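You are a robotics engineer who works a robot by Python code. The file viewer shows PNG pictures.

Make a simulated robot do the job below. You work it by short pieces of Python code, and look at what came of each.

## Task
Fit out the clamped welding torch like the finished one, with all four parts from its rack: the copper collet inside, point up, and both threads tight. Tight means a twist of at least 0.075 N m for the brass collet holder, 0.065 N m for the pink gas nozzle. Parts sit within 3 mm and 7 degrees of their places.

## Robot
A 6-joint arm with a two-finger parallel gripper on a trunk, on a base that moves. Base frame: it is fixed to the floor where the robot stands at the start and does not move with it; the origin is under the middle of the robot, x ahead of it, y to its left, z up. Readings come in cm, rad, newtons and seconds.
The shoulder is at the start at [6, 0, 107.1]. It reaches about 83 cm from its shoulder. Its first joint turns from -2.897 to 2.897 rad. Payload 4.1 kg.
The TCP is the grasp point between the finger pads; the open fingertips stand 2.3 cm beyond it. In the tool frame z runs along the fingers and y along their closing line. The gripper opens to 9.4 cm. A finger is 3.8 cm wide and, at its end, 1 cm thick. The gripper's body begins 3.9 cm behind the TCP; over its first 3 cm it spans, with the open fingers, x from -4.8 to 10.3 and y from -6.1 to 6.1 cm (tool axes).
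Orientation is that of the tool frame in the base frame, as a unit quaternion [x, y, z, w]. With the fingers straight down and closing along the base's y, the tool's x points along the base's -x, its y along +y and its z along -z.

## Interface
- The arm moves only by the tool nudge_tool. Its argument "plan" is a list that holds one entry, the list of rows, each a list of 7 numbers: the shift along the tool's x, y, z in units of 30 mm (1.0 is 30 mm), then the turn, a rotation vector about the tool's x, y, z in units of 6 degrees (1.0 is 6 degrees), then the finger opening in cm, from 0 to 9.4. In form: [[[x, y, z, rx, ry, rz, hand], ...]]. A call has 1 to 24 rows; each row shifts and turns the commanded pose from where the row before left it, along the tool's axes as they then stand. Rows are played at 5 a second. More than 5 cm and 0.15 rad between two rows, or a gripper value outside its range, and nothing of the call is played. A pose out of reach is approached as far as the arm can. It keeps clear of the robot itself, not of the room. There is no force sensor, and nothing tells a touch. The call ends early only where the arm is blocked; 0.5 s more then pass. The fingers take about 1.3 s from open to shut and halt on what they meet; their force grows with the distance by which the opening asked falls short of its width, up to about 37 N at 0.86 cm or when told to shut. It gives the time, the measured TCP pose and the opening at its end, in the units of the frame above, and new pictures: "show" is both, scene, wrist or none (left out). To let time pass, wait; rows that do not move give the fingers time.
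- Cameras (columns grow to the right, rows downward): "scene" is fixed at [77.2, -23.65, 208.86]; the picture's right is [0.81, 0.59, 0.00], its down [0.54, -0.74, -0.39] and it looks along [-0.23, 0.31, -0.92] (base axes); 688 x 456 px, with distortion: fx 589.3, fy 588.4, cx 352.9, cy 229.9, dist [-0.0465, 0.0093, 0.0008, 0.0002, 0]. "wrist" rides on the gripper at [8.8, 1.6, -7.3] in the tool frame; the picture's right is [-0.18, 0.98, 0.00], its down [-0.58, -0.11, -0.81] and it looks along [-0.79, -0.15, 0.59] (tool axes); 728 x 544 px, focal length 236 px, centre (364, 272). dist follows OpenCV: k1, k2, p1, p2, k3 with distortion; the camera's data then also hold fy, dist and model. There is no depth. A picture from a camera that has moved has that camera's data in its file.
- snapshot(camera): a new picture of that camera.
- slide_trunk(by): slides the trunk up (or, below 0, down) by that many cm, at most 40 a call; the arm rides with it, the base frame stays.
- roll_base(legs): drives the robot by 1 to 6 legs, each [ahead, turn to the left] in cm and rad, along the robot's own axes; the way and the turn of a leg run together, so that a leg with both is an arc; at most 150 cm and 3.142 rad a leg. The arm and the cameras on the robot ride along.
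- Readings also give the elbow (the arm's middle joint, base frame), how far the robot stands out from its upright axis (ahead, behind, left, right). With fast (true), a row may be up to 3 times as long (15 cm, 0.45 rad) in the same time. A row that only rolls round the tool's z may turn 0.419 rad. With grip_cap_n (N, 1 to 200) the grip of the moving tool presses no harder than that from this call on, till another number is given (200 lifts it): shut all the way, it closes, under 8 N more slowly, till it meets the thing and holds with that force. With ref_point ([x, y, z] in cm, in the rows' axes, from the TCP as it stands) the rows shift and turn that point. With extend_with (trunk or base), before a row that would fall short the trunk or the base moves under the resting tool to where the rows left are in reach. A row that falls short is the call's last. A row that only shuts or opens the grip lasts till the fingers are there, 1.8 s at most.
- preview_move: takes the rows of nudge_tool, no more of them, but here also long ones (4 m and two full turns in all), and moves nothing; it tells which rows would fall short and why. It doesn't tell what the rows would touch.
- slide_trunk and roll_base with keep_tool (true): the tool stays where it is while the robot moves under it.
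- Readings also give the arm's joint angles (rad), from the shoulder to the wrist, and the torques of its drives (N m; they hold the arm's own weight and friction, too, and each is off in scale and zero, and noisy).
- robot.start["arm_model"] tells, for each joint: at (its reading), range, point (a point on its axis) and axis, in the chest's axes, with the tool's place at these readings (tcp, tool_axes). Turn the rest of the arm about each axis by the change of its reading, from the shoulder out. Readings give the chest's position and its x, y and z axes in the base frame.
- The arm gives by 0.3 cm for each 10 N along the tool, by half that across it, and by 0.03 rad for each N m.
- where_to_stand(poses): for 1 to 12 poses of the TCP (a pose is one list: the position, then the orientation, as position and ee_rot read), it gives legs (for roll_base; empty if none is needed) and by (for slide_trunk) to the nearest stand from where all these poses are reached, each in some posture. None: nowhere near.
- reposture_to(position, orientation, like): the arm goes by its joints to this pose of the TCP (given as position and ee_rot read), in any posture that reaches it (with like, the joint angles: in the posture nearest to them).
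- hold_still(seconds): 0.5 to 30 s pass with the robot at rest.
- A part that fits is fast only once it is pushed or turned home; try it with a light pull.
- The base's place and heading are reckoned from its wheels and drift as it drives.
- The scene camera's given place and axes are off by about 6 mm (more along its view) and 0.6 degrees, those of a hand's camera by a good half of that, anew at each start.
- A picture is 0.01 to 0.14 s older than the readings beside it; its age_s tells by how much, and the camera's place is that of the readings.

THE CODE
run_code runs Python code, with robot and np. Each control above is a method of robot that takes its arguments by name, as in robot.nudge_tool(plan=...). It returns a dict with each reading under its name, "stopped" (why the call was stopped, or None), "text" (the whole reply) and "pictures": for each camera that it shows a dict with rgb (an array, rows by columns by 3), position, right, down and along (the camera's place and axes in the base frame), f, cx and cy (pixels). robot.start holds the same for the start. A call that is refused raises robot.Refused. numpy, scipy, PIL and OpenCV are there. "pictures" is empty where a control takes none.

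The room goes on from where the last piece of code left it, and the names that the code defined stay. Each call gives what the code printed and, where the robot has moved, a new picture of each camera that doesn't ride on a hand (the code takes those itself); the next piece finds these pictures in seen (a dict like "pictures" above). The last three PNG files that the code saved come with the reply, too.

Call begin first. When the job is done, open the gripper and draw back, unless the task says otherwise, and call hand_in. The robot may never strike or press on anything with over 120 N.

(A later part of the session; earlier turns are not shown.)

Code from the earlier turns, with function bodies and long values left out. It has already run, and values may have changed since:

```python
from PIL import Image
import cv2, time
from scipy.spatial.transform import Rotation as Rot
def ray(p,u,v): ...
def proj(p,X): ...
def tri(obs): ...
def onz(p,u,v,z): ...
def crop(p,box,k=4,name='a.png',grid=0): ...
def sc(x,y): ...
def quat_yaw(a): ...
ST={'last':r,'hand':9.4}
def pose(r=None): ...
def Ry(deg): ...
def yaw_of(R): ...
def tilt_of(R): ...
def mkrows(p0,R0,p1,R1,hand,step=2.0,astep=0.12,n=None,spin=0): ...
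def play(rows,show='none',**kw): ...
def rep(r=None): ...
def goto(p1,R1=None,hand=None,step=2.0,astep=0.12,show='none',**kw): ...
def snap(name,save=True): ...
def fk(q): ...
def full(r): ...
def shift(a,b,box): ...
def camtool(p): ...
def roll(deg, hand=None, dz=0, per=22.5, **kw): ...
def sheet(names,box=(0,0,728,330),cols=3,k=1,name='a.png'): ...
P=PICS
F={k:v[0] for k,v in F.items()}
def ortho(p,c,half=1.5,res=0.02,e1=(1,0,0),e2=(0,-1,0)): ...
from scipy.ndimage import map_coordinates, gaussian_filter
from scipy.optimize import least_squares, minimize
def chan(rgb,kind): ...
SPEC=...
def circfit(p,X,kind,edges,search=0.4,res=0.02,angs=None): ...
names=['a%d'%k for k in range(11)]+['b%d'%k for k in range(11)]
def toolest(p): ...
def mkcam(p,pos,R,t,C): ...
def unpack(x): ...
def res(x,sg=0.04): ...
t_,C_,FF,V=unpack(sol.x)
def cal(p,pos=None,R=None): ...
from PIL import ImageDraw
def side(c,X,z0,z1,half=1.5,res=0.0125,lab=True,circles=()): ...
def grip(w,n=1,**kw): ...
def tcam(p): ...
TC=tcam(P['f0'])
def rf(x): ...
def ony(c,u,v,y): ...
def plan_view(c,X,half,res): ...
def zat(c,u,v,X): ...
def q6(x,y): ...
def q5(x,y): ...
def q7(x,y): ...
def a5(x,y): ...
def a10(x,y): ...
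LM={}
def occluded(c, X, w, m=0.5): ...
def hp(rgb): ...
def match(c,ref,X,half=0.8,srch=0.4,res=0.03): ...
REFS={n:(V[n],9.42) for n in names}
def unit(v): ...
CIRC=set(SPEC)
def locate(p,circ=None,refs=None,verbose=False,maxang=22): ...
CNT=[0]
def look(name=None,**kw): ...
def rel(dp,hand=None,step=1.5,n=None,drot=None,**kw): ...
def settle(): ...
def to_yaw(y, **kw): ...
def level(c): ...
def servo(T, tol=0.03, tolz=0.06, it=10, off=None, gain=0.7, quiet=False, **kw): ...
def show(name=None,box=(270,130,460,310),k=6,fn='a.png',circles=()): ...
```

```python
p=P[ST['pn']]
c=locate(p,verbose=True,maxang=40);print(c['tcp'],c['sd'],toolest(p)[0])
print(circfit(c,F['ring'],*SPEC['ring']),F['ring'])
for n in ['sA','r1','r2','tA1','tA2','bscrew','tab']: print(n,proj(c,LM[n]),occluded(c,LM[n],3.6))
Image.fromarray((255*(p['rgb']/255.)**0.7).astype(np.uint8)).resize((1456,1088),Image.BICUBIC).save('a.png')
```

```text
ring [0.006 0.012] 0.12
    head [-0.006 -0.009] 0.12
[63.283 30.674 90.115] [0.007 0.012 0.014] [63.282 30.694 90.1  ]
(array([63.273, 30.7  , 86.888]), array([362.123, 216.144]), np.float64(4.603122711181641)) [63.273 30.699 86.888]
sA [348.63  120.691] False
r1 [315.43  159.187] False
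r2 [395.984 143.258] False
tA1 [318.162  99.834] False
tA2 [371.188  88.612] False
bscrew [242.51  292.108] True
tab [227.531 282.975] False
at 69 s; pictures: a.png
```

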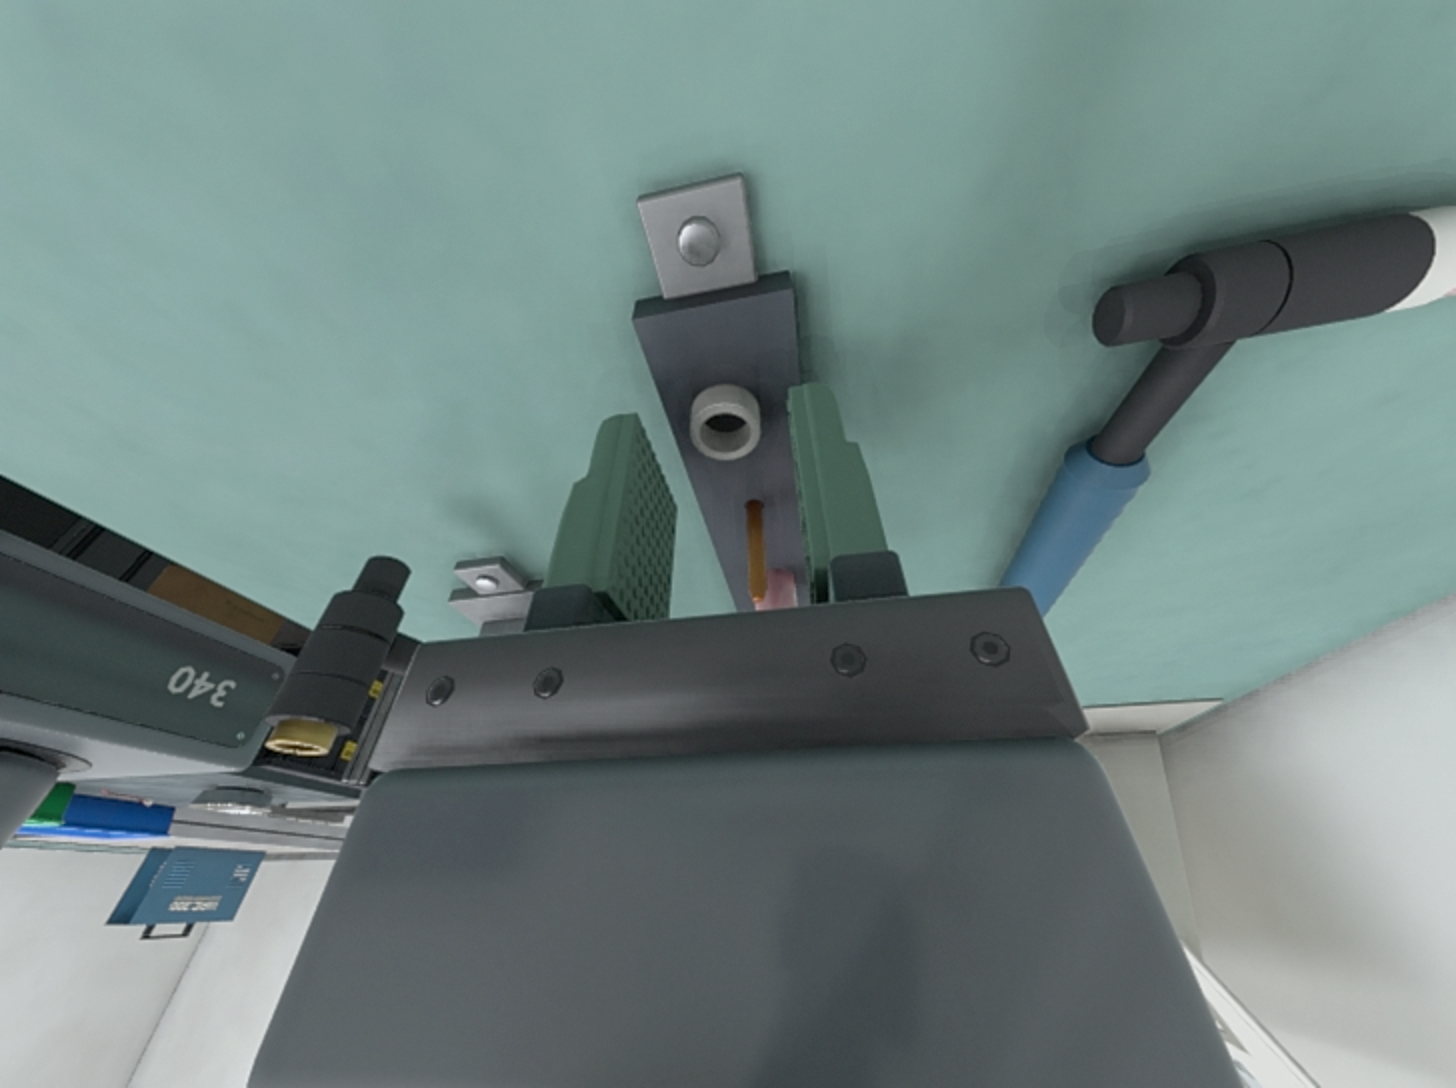

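```python
def addref(name=None):
    name=name or ST['pn'];REFS[name]=(P[name]['loc'],P[name]['width'])
addref()
rel([0,0,-1.2],step=0.5)
c,e=servo([*F['ring'][:2],88.6],tol=0.1,tolz=0.1,it=3)
c,e=servo([*F['ring'][:2],88.46],tol=0.04,tolz=0.06,gain=0.6,it=14)
rep()
show(box=(150,60,560,320),k=3,circles=[(F['ring'],1.02,'cyan')])
```

```text
err [ 0.003  0.014 -0.459] sd [0.004 0.007 0.012] n 8 tilt [0.049 0.135] yaw 108.1
  err [0.006 0.005 0.061] sd [0.006 0.01  0.018] n 6 tilt [0.034 0.097] yaw 108.1
  err [ 0.005  0.004 -0.086] sd [0.006 0.01  0.018] n 6 tilt [0.036 0.097] yaw 108.1
  err [-0.054  0.081 -0.07 ] sd [0.006 0.01  0.018] n 6 tilt [0.051 0.123] yaw 108.1
  err [ 0.007 -0.011 -0.074] sd [0.006 0.011 0.021] n 6 tilt [0.031 0.078] yaw 108.1
  err [ 0.009 -0.016  0.044] sd [0.006 0.01  0.019] n 6 tilt [0.094 0.101] yaw 108.1
t 74.6 pos [63.33 30.75 88.42] yaw 108.1 tilt [0.067 0.093] w 3.62 j7 1.761 tq [-0.24, -16.64, -0.19, -5.52, 0.06, 0.01, 0.01] chest z 107.15
at 75 s; pictures: scene, a.png
```

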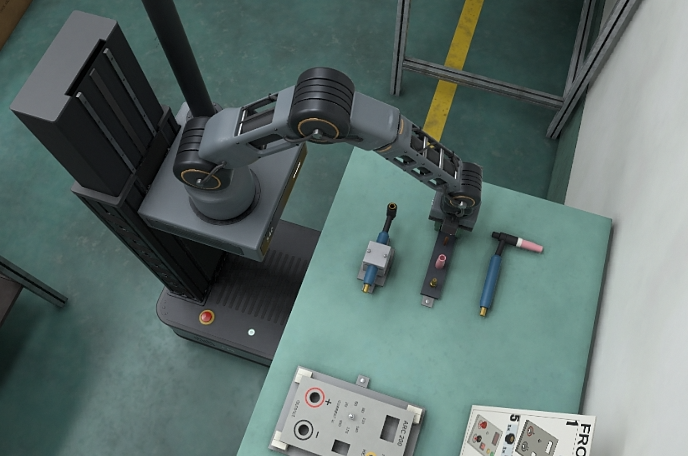

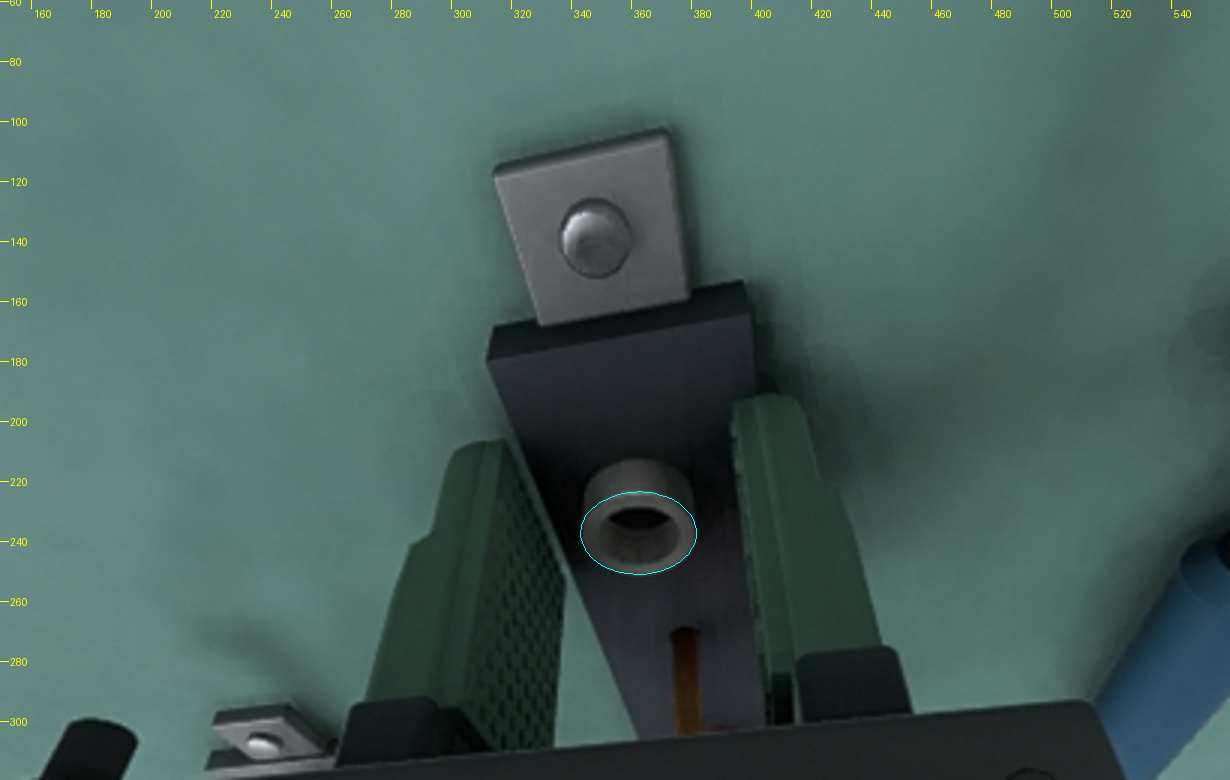

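```python
CIRC.discard('ring')
grip(2.5);grip(0,grip_cap_n=15);settle();rep()
c=look('ring_g',circ=[]);print(c['tcp'],c['sd'],c['n'])
G={'ring':c['R'].T@(F['ring']-c['tcp'])};print('ring in tool',G['ring'])
rel([0,0,1.5],step=0.3);rel([0,0,4],step=1);settle();rep();c=look('ring_up')
def bright(im,g=0.55): return Image.fromarray((255*(np.array(im)/255.)**g).astype(np.uint8))
a=bright(show('ring_g',box=(300,170,430,290),fn=None));b=bright(show('ring_up',box=(300,170,430,290),fn=None,circles=[(c['tcp']+c['R']@G['ring'],1.02,'cyan')]))
Image.fromarray(np.hstack([a,b])).save('a.png')
```

```text
t 76.9 pos [63.37 30.72 88.4 ] yaw 108.0 tilt [ 0.278 -0.202] w 1.9 j7 1.773 tq [-0.42, -16.64, -0.19, -5.32, 0.07, 0.0, 0.04] chest z 107.15
[63.307 30.708 88.484] [0.009 0.016 0.04 ] 5
ring in tool [ 0.012 -0.041  1.596]
t 80.0 pos [63.18 30.96 93.97] yaw 108.0 tilt [ 0.278 -0.202] w 1.9 j7 1.775 tq [-0.49, -15.99, -0.16, -6.12, 0.08, -0.07, 0.07] chest z 107.15
at 80 s; pictures: scene, a.png
```

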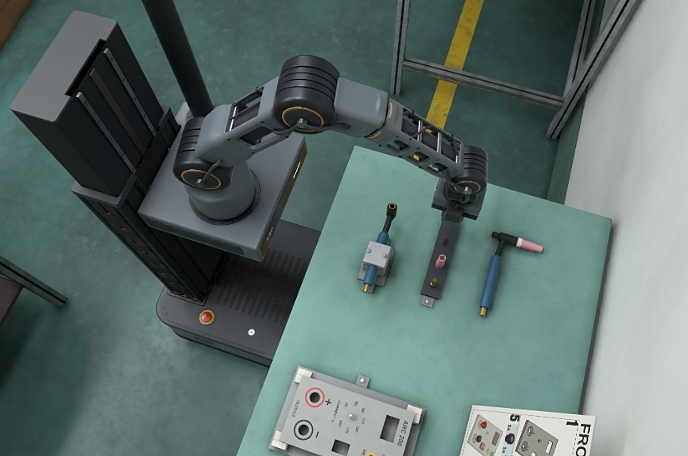

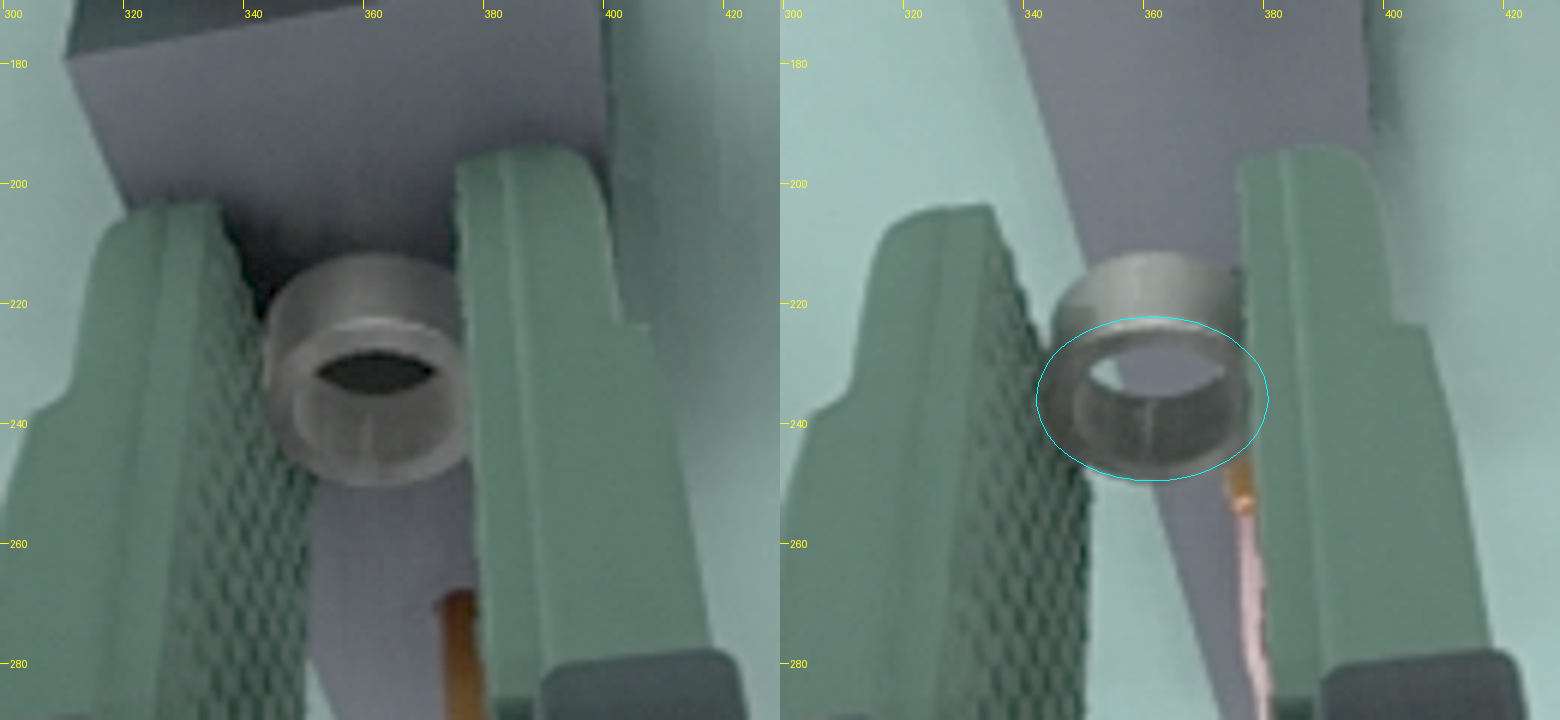

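```python
G['ring']=np.array([0.01,0,1.56])
goto([63.2,30.7,101],108);to_yaw(228);goto([*F['head'][:2],101],228);goto([*F['head'][:2],98.3],228,step=1);rep()
c,e=servo([*F['head'][:2],97.8],tol=0.05,tolz=0.1,off=[0.01,0,2.46],it=6)
locate(P[ST['pn']],verbose=True)
def T2W(c,v): return c['tcp']+c['R']@np.array(v,float)
bright(show(box=(300,150,430,290),circles=[(F['head'],0.68,'cyan'),(T2W(c,G['ring']),1.02,'red')],fn=None),0.7).save('a.png')
```

```text
t 85.8 pos [51.95 23.87 98.21] yaw 227.9 tilt [0.058 0.151] w 1.9 j7 -0.347 tq [-0.24, -11.11, -0.28, -5.52, 0.03, 0.0, 0.02] chest z 107.15
  err [ 0.098  0.279 -0.543] sd [0.008 0.008 0.011] n 16 tilt [-0.029  0.185] yaw 228.0
  err [-0.076  0.015 -0.027] sd [0.011 0.009 0.014] n 15 tilt [-0.01   0.198] yaw 228.0
  err [-0.014 -0.075 -0.015] sd [0.01  0.01  0.014] n 15 tilt [0.003 0.171] yaw 228.0
  err [-0.016 -0.075 -0.014] sd [0.01  0.01  0.014] n 15 tilt [0.004 0.166] yaw 228.0
  err [ 0.06  -0.015 -0.002] sd [0.009 0.009 0.013] n 15 tilt [-0.016  0.175] yaw 228.0
  err [ 0.061 -0.015 -0.002] sd [0.009 0.009 0.013] n 15 tilt [-0.017  0.177] yaw 228.0
  err [0.001 0.06  0.008] sd [0.009 0.009 0.013] n 15 tilt [-0.012  0.178] yaw 228.0
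    hex1:b6 [0.039 0.069] 0.21
    hex2:b6 [0.018 0.107] 0.21
    cfr:b6 [-0.111 -0.04 ] 0.21
    cfl:b6 [-0.221 -0.028] 0.2
    cnl:b6 [ 0.022 -0.094] 0.21
    cnr:b6 [ 0.018 -0.082] 0.21
    plate:b6 [-0.062  0.073] 0.21
    bscrew:b6 [-0.028  0.054] 0.21
    tab:b6 [0.082 0.054] 0.21
    sB:b6 [0.039 0.033] 0.2
    r4:b6 [0.01 0.03] 0.2
    r3:b6 [-0.018 -0.01 ] 0.2
    tB1:b6 [-0.003  0.01 ] 0.2
    hol [ 0.027 -0.05 ] 0.12
    noz [ 0.06  -0.005] 0.12
at 92 s; pictures: scene, a.png
```

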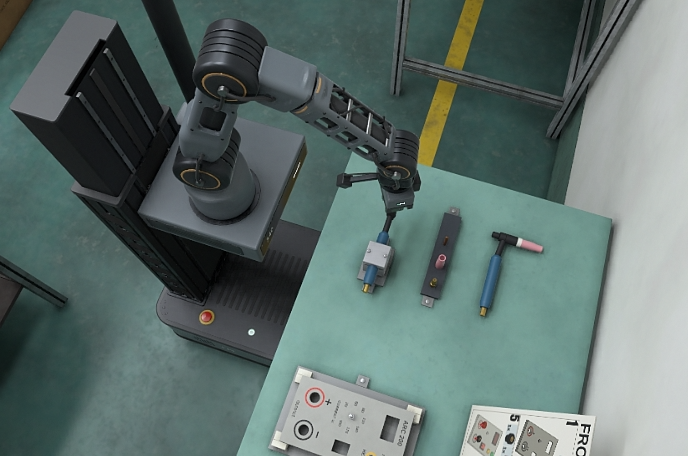

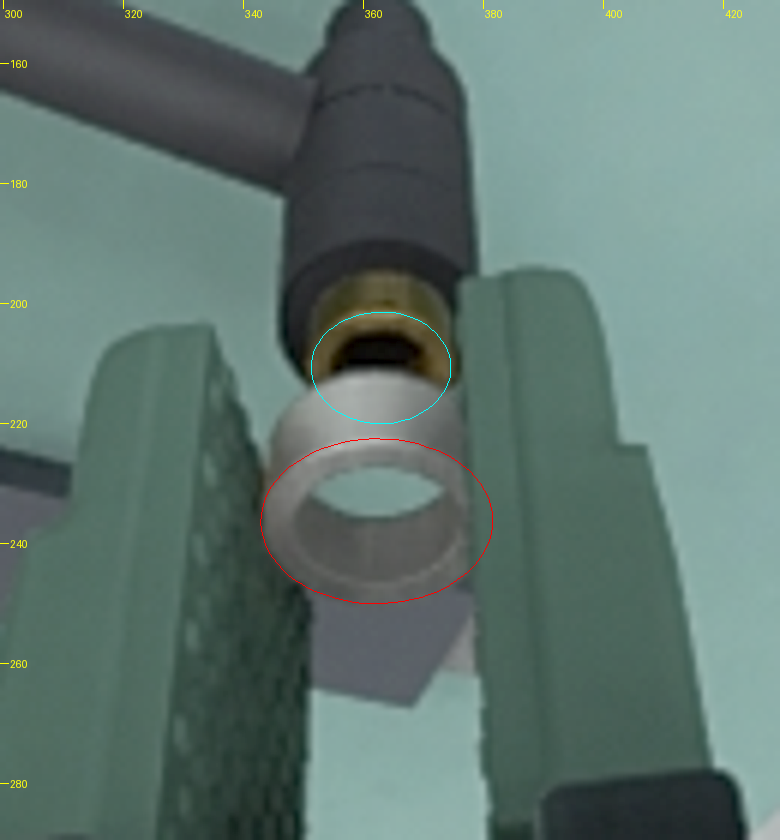

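```python
def errof(c,T,off):
    Q=c['tcp'].copy();Q[:2]=T2W(c,off)[:2];return np.array(T,float)-Q
def fine(T,off,tol=0.025,tolz=0.08,it=10,quiet=False,**kw):
    for i in range(it+1):
        settle();c=look(**kw);e=errof(c,T,off)
        if not quiet: print('  err',e,'n',c['n'],'tilt',tilt_of(c['R']),'w',ST['last']['width'])
        if (np.hypot(*e[:2])<tol and abs(e[2])<tolz) or i==it: break
        L=17.7+off[2];tl=c['R'][:2,2]+e[:2]/L
        if np.hypot(*e[:2])<0.11 and abs(e[2])<tolz and np.hypot(*tl)<0.007:
            w=np.cross([0,0,-L],[e[0],e[1],0])/L**2*0.8
            rel(np.cross(w,[0,0,-17.7]),drot=w)
        else:
            lv=level(c);lv=lv*0.7 if np.linalg.norm(lv)>0.005 else np.zeros(3)
            rel(e*(0.95 if np.linalg.norm(e)>0.4 else 0.65)-np.cross(lv,[0,0,-off[2]]),drot=lv)
    return c,e
offr=[0.01,0,2.46]
rel([0,0.03,-0.8],step=0.4)
c,e=fine([*F['head'][:2],96.72],offr);rep()
bright(show(box=(300,150,430,290),circles=[(F['head'],0.68,'cyan'),(T2W(c,G['ring']),1.02,'red')],fn=None),0.7).save('a.png')
```

```text
err [-0.011  0.037 -0.387] n 15 tilt [0.011 0.129] w 1.9
  err [-0.096 -0.029 -0.083] n 15 tilt [0.011 0.165] w 1.9
  err [-0.016  0.026 -0.07 ] n 15 tilt [0.017 0.16 ] w 1.9
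  err [-0.011  0.016  0.039] n 15 tilt [0.011 0.131] w 1.9
t 96.3 pos [51.99 23.98 96.73] yaw 227.9 tilt [0.058 0.151] w 1.9 j7 -0.342 tq [-0.33, -10.97, -0.26, -5.4, 0.06, 0.06, 0.06] chest z 107.15
at 96 s; pictures: scene, a.png
```

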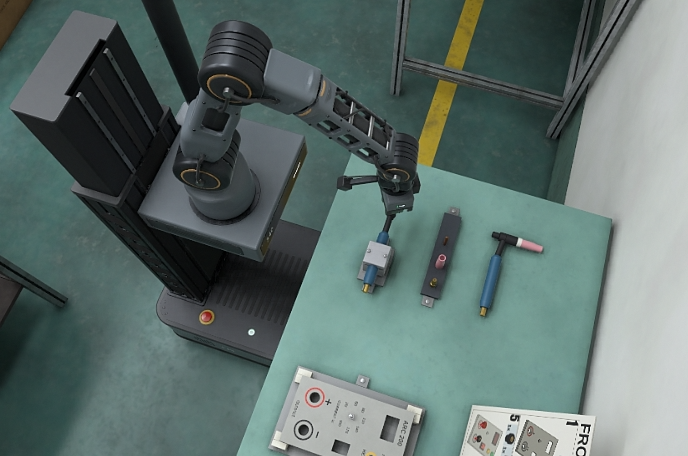

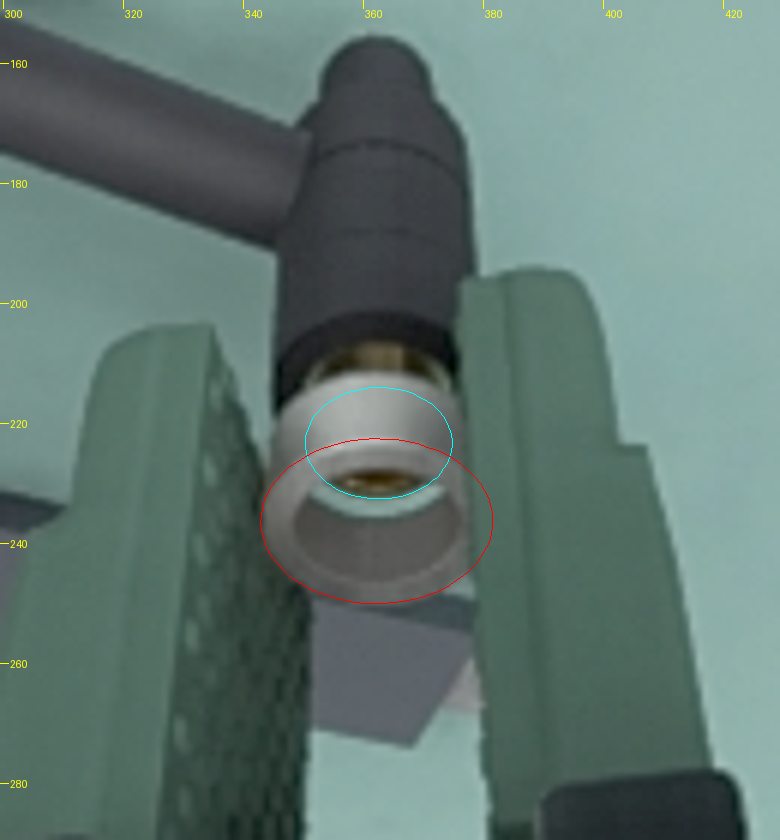

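```python
def stepdown(dz,n,off,tag='d',corr=0.0,**kw):
    ns=[]
    for i in range(n):
        d=np.array([0,0,-dz])
        if corr: d[:2]=corr*errof(ST['c'],[*F['head'][:2],0],off)[:2]
        rel(d);settle();c=look(**kw);ns.append(ST['pn']);e=errof(c,[*F['head'][:2],0],off)
        print(ST['pn'],'z %.3f'%c['tcp'][2],'exy',e[:2],'tilt',tilt_of(c['R']),'w',ST['last']['width'],ST['last']['joint torques'])
    return ns
def strip(ns,box=(325,170,400,270),k=5,g=0.65,fn='a.png'):
    Image.fromarray(np.hstack([bright(crop(P[n],box,k,None,20),g) for n in ns])).save(fn)
ns=stepdown(0.15,4,offr);strip(ns)
```

```text
s27 z 96.569 exy [-0.012  0.015] tilt [0.011 0.144] w 1.9 [-0.33, -10.87, -0.14, -5.41, 0.03, 0.03, 0.03]
s28 z 96.363 exy [-0.002 -0.056] tilt [0.093 0.077] w 1.9 [-0.83, -10.57, -0.47, -4.87, 0.2, 0.22, 0.07]
s29 z 96.203 exy [-0.038  0.02 ] tilt [0.024 0.138] w 1.9 [-0.25, -10.7, -0.15, -5.44, 0.02, 0.0, 0.03]
s30 z 96.042 exy [-0.052  0.02 ] tilt [0.018 0.157] w 1.9 [-0.39, -11.29, -0.16, -5.38, 0.06, 0.0, 0.03]
at 100 s; pictures: scene, a.png
```

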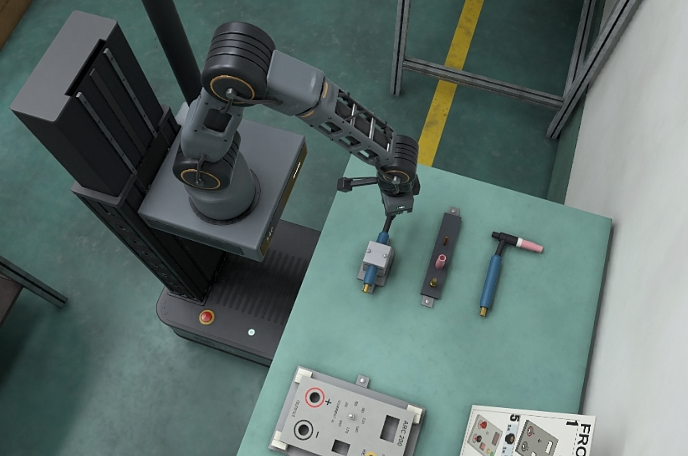

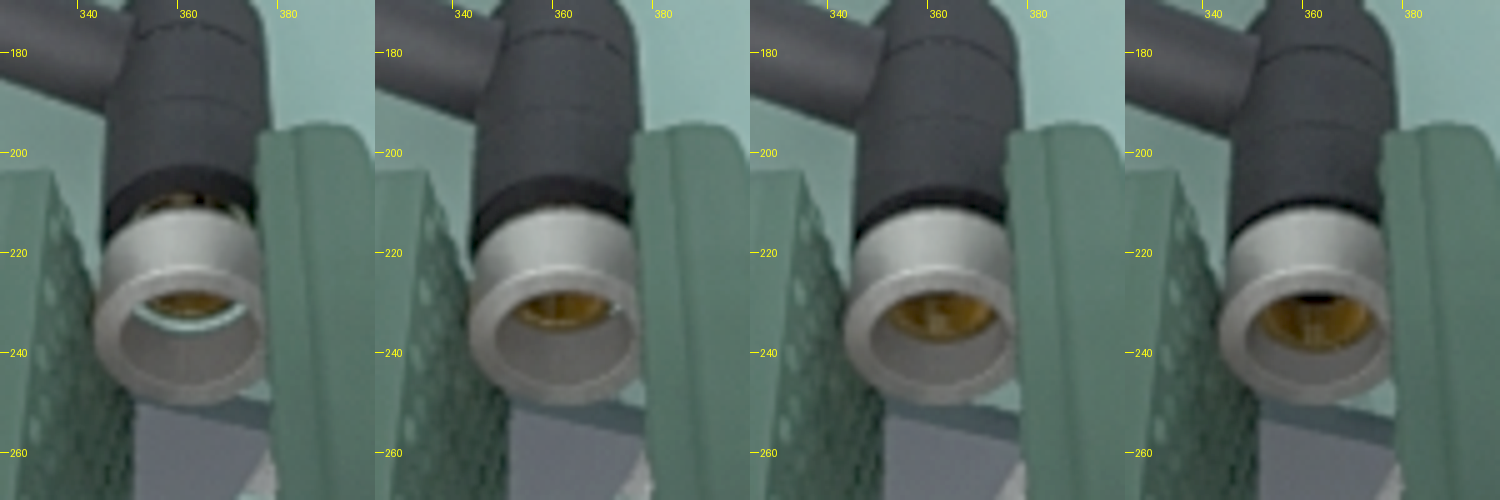

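```python
ns=stepdown(0.12,3,offr);strip(ns)
```

```text
s31 z 95.867 exy [-0.051 -0.058] tilt [0.046 0.146] w 1.9 [-0.39, -10.84, -0.07, -5.15, 0.05, 0.02, 0.03]
s32 z 95.846 exy [-0.054 -0.064] tilt [-0.018  0.074] w 1.9 [-0.57, -10.47, -0.42, -5.7, 0.15, -0.45, 0.09]
s33 z 95.849 exy [-0.071 -0.043] tilt [-0.034  0.202] w 1.9 [-0.03, -9.41, -0.08, -5.04, -0.04, -0.6, 0.03]
at 103 s; pictures: scene, a.png
```

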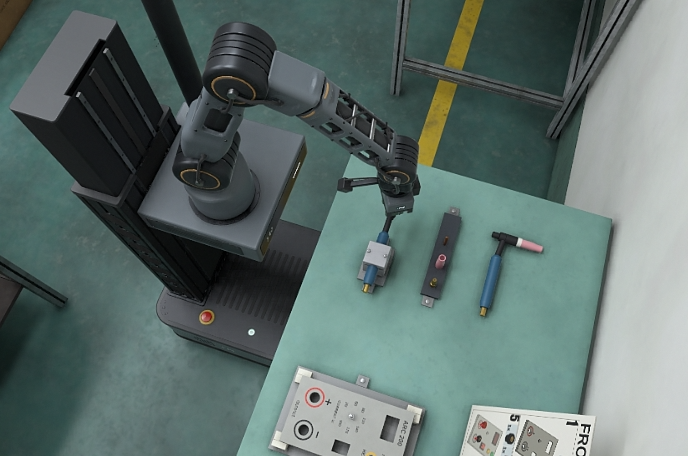

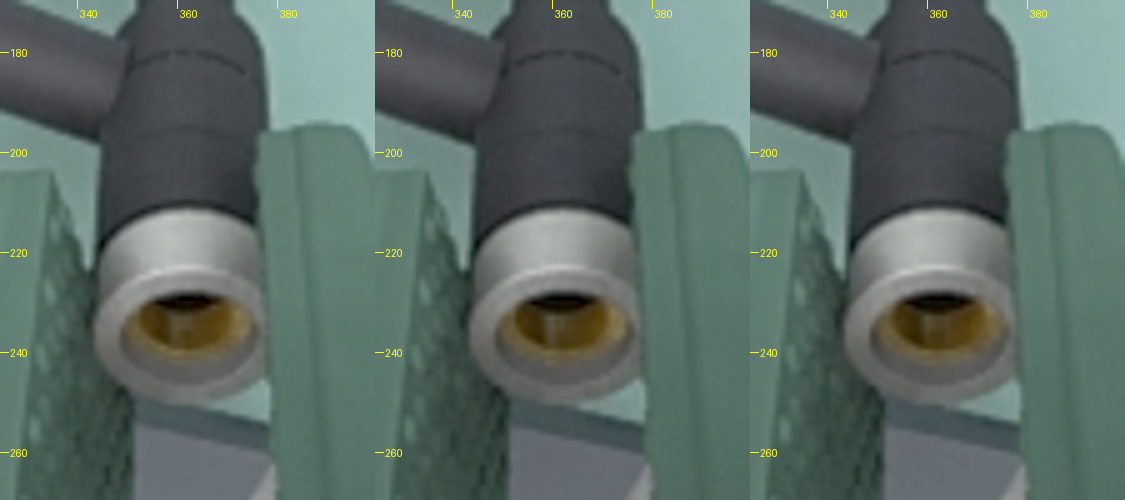

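```python
CIRC.discard('head')
rel([0,0,0.15]);grip(2.6);grip(4.0);rel([0,0,2.0],step=0.5);grip(7);settle();rep()
c=look('ringon');print(c['tcp'])
SPEC['ring2']=SPEC['ring']
Xc,uv,s=circfit(c,[*F['head'][:2],94.36],*SPEC['ring']);print(Xc,s,F['head'])
bright(show(box=(310,140,420,250),k=8,circles=[([*F['head'][:2],94.36],1.02,'cyan')],fn=None),0.7).save('a.png')
```

```text
t 107.9 pos [52.28 24.14 97.88] yaw 227.9 tilt [-0.151  0.058] w 6.99 j7 -0.346 tq [-0.19, -10.67, -0.3, -5.46, 0.02, 0.04, 0.05] chest z 107.15
[52.143 24.127 97.849]
[52.035 24.101 94.36 ] 6.010165214538574 [52.002 24.097 94.075]
at 108 s; pictures: scene, a.png
```

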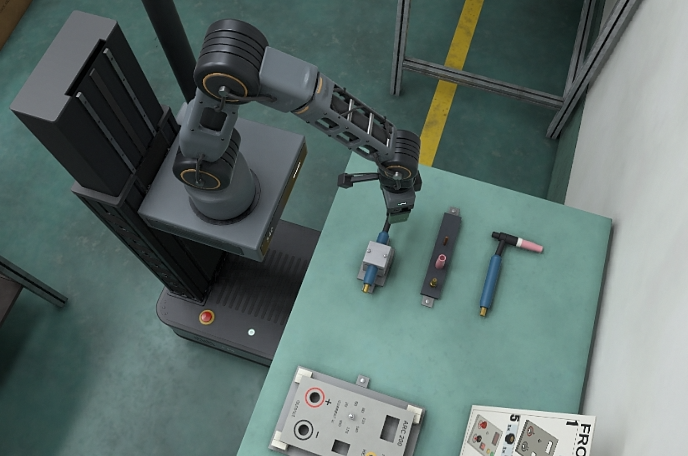

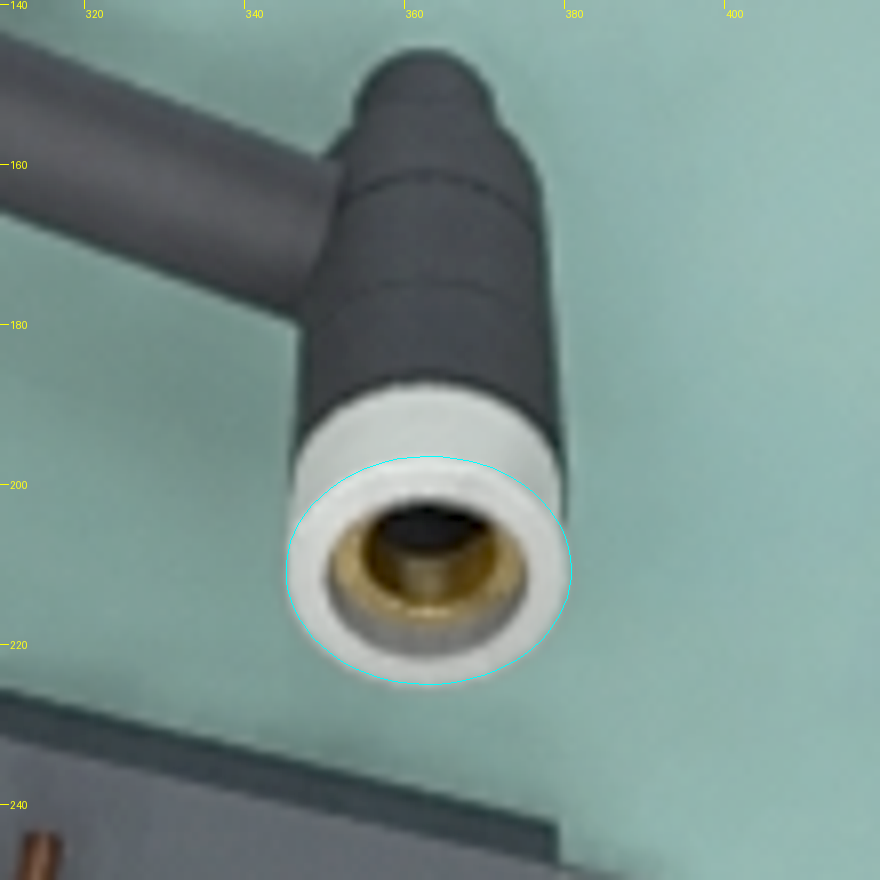

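```python
tdir=np.array([np.cos(np.deg2rad(107.9)),np.sin(np.deg2rad(107.9)),0]);ndir=np.array([tdir[1],-tdir[0],0])
rel([0,0,2]);to_yaw(288)
R=Ry(288)
H=F['head']
tgt=H-R@np.array([7.6,1.5,0]);goto([tgt[0],tgt[1],100],288);goto([tgt[0],tgt[1],94.5],288,step=1);settle();rep()
c=look('bore');print(c['tcp'],c['n'],proj(c,H))
ims=[ortho(c,[H[0],H[1],94.07],1.3,0.004)]
Image.fromarray((255*(ims[0]/255.)**0.45).astype(np.uint8)).save('a.png')
Image.fromarray(P['bore']['rgb']).save('b.png')
```

```text
t 113.0 pos [50.95 31.78 94.7 ] yaw 288.0 tilt [ 0.025 -0.16 ] w 6.99 j7 -1.206 tq [-0.39, -12.75, -0.16, -5.41, 0.07, 0.03, 0.02] chest z 107.15
[50.939 31.798 94.692] 5 [357.712  36.37 ]
at 113 s; pictures: scene, a.png, b.png
```

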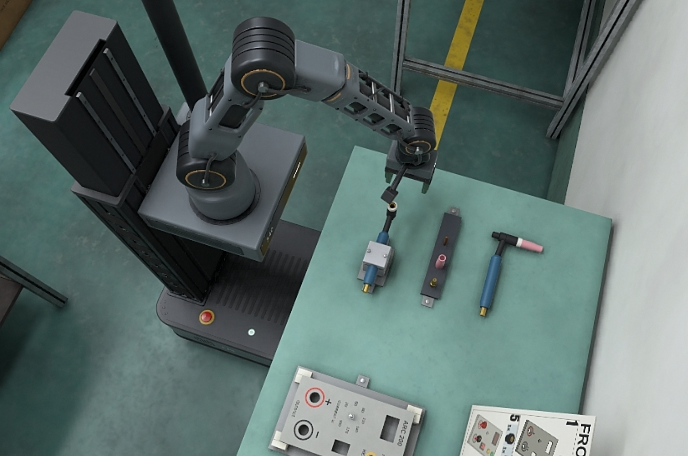

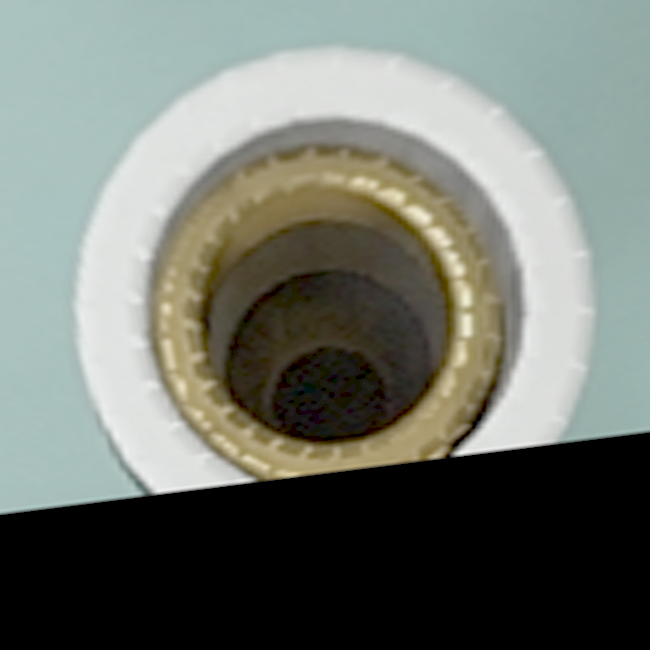

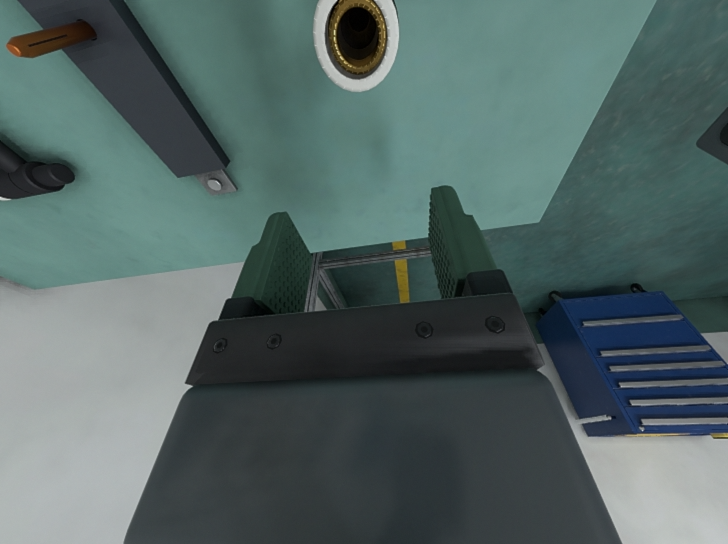

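```python
rel([0,0,6]);grip(3.0);goto([60,30,100.5],288);to_yaw(108)
goto([*F['col'][:2],100],108);goto([*F['col'][:2],93.5],108,step=1);rep()
c,e=servo([*F['col'][:2],93.0],tol=0.1,tolz=0.2,it=3)
locate(P[ST['pn']],verbose=True,maxang=35);addref()
show(box=(150,60,560,320),k=3,circles=[(F['col'],0.15,'cyan')])
```

```text
t 123.2 pos [65.01 26.64 93.48] yaw 107.7 tilt [0.043 0.253] w 3.01 j7 1.676 tq [-0.41, -15.86, -0.23, -5.9, 0.05, -0.06, 0.02] chest z 107.15
  err [-0.188  0.036 -0.437] sd [0.013 0.028 0.022] n 4 tilt [0.007 0.245] yaw 107.7
  err [0.038 0.047 0.056] sd [0.013 0.029 0.021] n 4 tilt [0.037 0.244] yaw 107.7
    plate:a8 [ 0.177 -0.384] 0.31
    bscrew:a8 [0.109 0.524] 0.32
    tab:a8 [-0.149 -0.025] 0.32
    noz [-0.021 -0.   ] 0.12
at 125 s; pictures: scene, a.png
```

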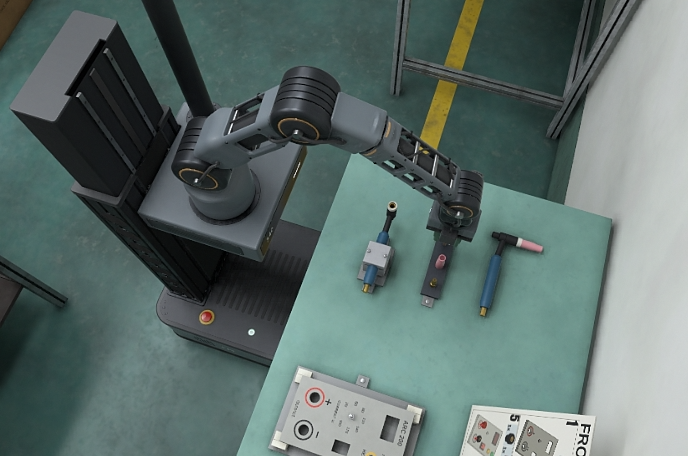

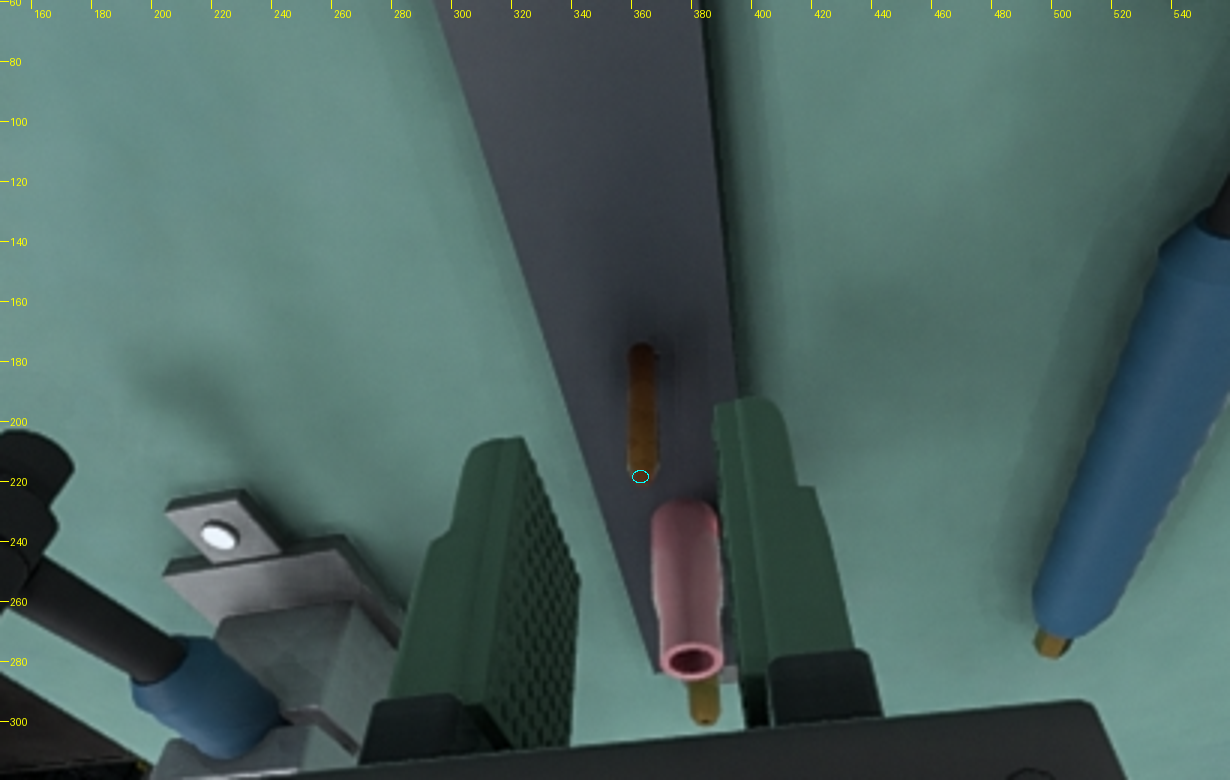

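```python
rel([0.03,0.04,-2.0],step=0.5)
c,e=servo([*F['col'][:2],90.9],tol=0.05,tolz=0.1,it=8,gain=0.6)
locate(P[ST['pn']],verbose=True,maxang=35)
bright(show(box=(150,20,560,320),k=3,circles=[(F['col'],0.15,'cyan'),([*F['col'][:2],85.97],0.35,'cyan')],fn=None),0.6).save('a.png')
```

```text
err [0.091 0.226 0.064] sd [0.013 0.01  0.034] n 4 tilt [0.044 0.265] yaw 107.4
  err [-0.016 -0.121 -0.111] sd [0.045 0.062 0.051] n 3 tilt [0.052 0.233] yaw 107.7
  err [ 0.022 -0.139 -0.036] sd [0.042 0.058 0.049] n 3 tilt [-0.121 -0.397] yaw 107.7
  err [0.055 0.186 0.106] sd [0.015 0.012 0.04 ] n 4 tilt [ 0.304 -0.144] yaw 107.5
  err [ 0.066 -0.098  0.041] sd [0.045 0.062 0.052] n 3 tilt [-0.001  0.151] yaw 107.8
  err [-0.019  0.218  0.069] sd [0.014 0.011 0.036] n 4 tilt [-0.013  0.213] yaw 107.3
  err [-0.087 -0.224 -0.15 ] sd [0.048 0.063 0.053] n 3 tilt [-0.007  0.171] yaw 107.8
  err [ 0.044 -0.158 -0.08 ] sd [0.043 0.058 0.05 ] n 3 tilt [0.045 0.251] yaw 107.8
  err [0.085 0.191 0.137] sd [0.014 0.011 0.039] n 4 tilt [-0.361 -0.081] yaw 107.6
    plate:s35 [ 0.147 -0.336] 0.27
    bscrew:s35 [-0.207  0.263] 0.27
    tab:s35 [-0.221 -0.246] 0.27
    r1:s35 [0.058 0.066] 0.24
at 135 s; pictures: scene, a.png
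```

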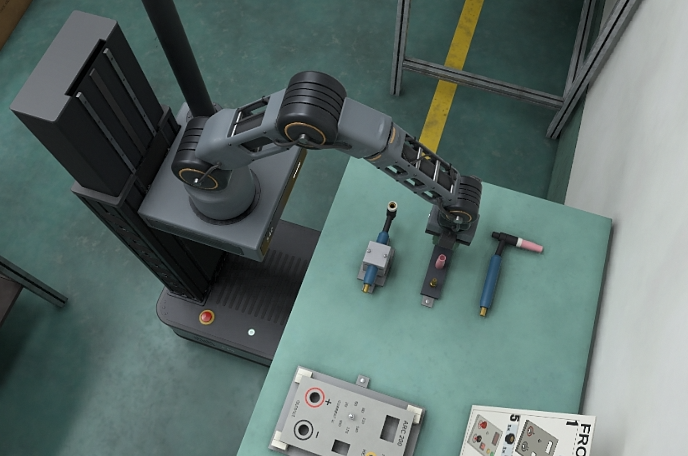

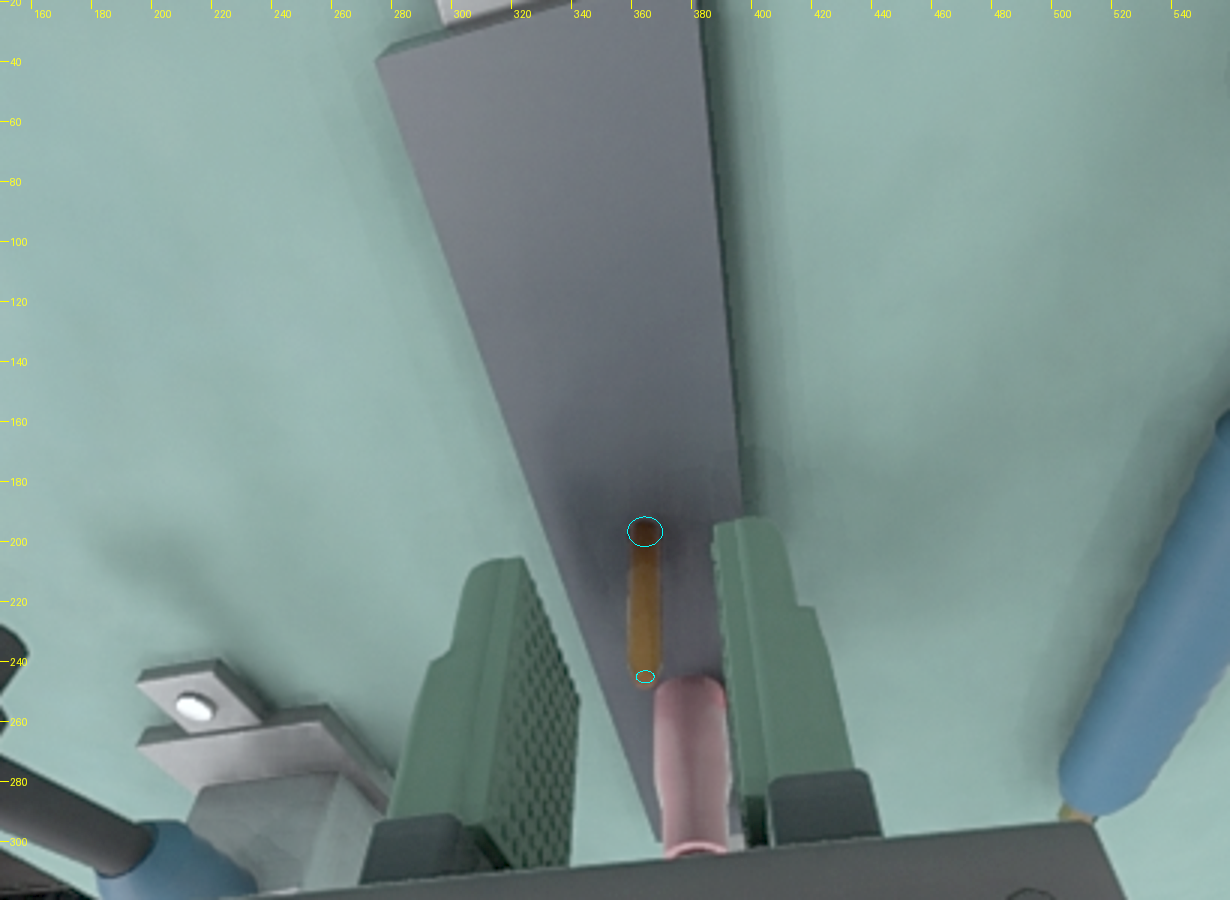

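```python
_occ0=occluded
def occluded(c,X,w,m=0.5):
    if _occ0(c,X,w,m): return True
    if m<0.3: return False
    uv=proj(c,np.array(X)+np.array([[.9,.9,0],[-.9,.9,0],[.9,-.9,0],[-.9,-.9,0]]))
    return bool((uv[:,0].min()<0)|(uv[:,0].max()>727)|(uv[:,1].min()<0))
for n in ['s%d'%k for k in range(CNT[0]-3,CNT[0]+1)]:
    c=locate(P[n],verbose=True,maxang=35);P[n]['loc']=c;print(n,F['col']-c['tcp'],c['sd'],F['col']-toolest(P[n])[0])
ST['c']=c
bright(show(box=(320,180,410,270),k=9,circles=[(F['col'],0.15,'cyan'),(F['col']-[0,0,.35],0.28,'cyan'),([*F['col'][:2],85.97],0.35,'cyan')],fn=None),0.6).save('a.png')
```

```text
plate:s35 [ 0.074 -0.296] 0.26
    bscrew:s35 [-0.062  0.368] 0.27
    tab:s35 [ 0.023 -0.06 ] 0.27
s41 [-0.052 -0.066 -1.036] [0.046 0.061 0.054] [-0.014 -0.067 -1.09 ]
    plate:s35 [ 0.083 -0.208] 0.26
    bscrew:s35 [-0.09   0.404] 0.27
    tab:s35 [-0.043 -0.062] 0.27
s42 [-0.087 -0.224 -1.128] [0.048 0.063 0.053] [-0.175 -0.209 -1.103]
    plate:s35 [ 0.256 -0.381] 0.26
    bscrew:s35 [-0.128  0.392] 0.27
    tab:s35 [-0.078 -0.031] 0.27
s43 [ 0.044 -0.158 -1.058] [0.043 0.058 0.05 ] [ 0.024 -0.149 -1.073]
    plate:s35 [ 0.213 -0.347] 0.27
    bscrew:s35 [-0.075  0.405] 0.27
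    tab:s35 [-0.114 -0.067] 0.27
s44 [ 0.042  0.012 -0.933] [0.046 0.063 0.053] [ 0.013  0.047 -0.965]
at 135 s; pictures: a.png
```

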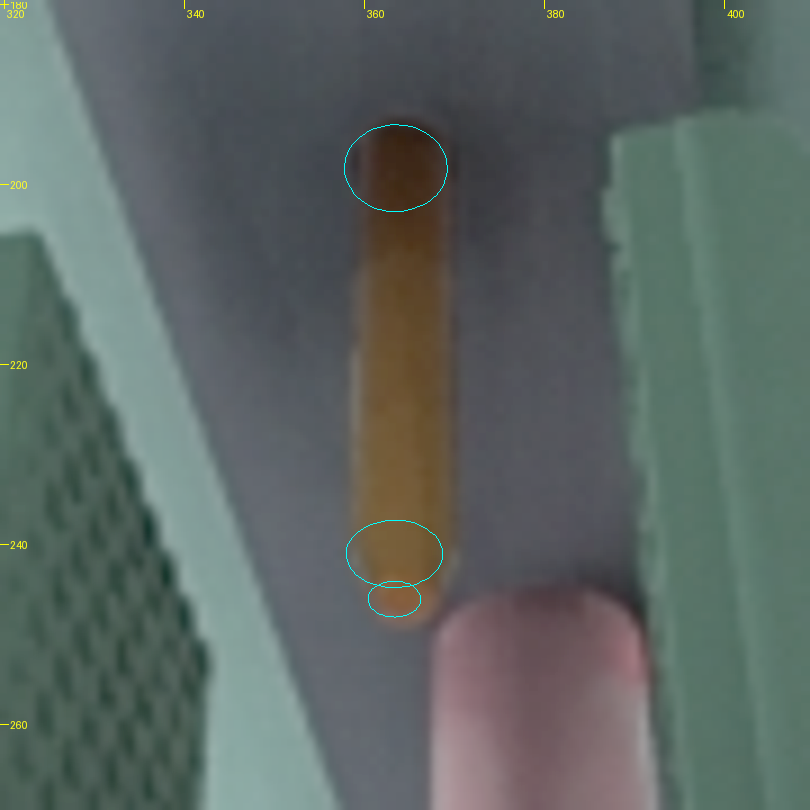

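```python
def onzt(u,v,z):
    o,d=ray(TC,u,v);return o+d*(z-o[2])/d[2]
def collet_px(p):
    a=p['rgb'].astype(float);o=gaussian_filter(a[...,0]-a[...,2],0.5);out=[]
    for v0,v1 in [(205,212),(230,238)]:
        pr=o[v0:v1,352:375].mean(0);pr=np.clip(pr-pr.max()*0.35,0,None);out.append((pr*np.arange(352,375)).sum()/pr.sum())
    return out
print(collet_px(P[ST['pn']]))
c=ST['c'];lv=level(c)
rel(c['R']@[-0.03,0.08,0],drot=lv*0.8);settle();rep();c=look();print(collet_px(P[ST['pn']]),tilt_of(c['R']),F['col']-c['tcp'])
bright(show(box=(320,180,410,270),k=9,circles=[(T2W(c,[0,0,c['tcp'][2]-89.92]),0.19,'red')],fn=None),0.6).save('a.png')
```

```text
[np.float64(364.5100632600473), np.float64(364.20099993517107)]
t 135.9 pos [64.89 26.54 90.8 ] yaw 107.8 tilt [0.042 0.253] w 3.01 j7 1.676 tq [-0.43, -16.44, -0.24, -5.75, 0.07, 0.0, 0.03] chest z 107.15
[np.float64(361.8361110395483), np.float64(361.88197725461526)] [0.05  0.297] [-0.057  0.082 -0.898]
at 136 s; pictures: scene, a.png
```

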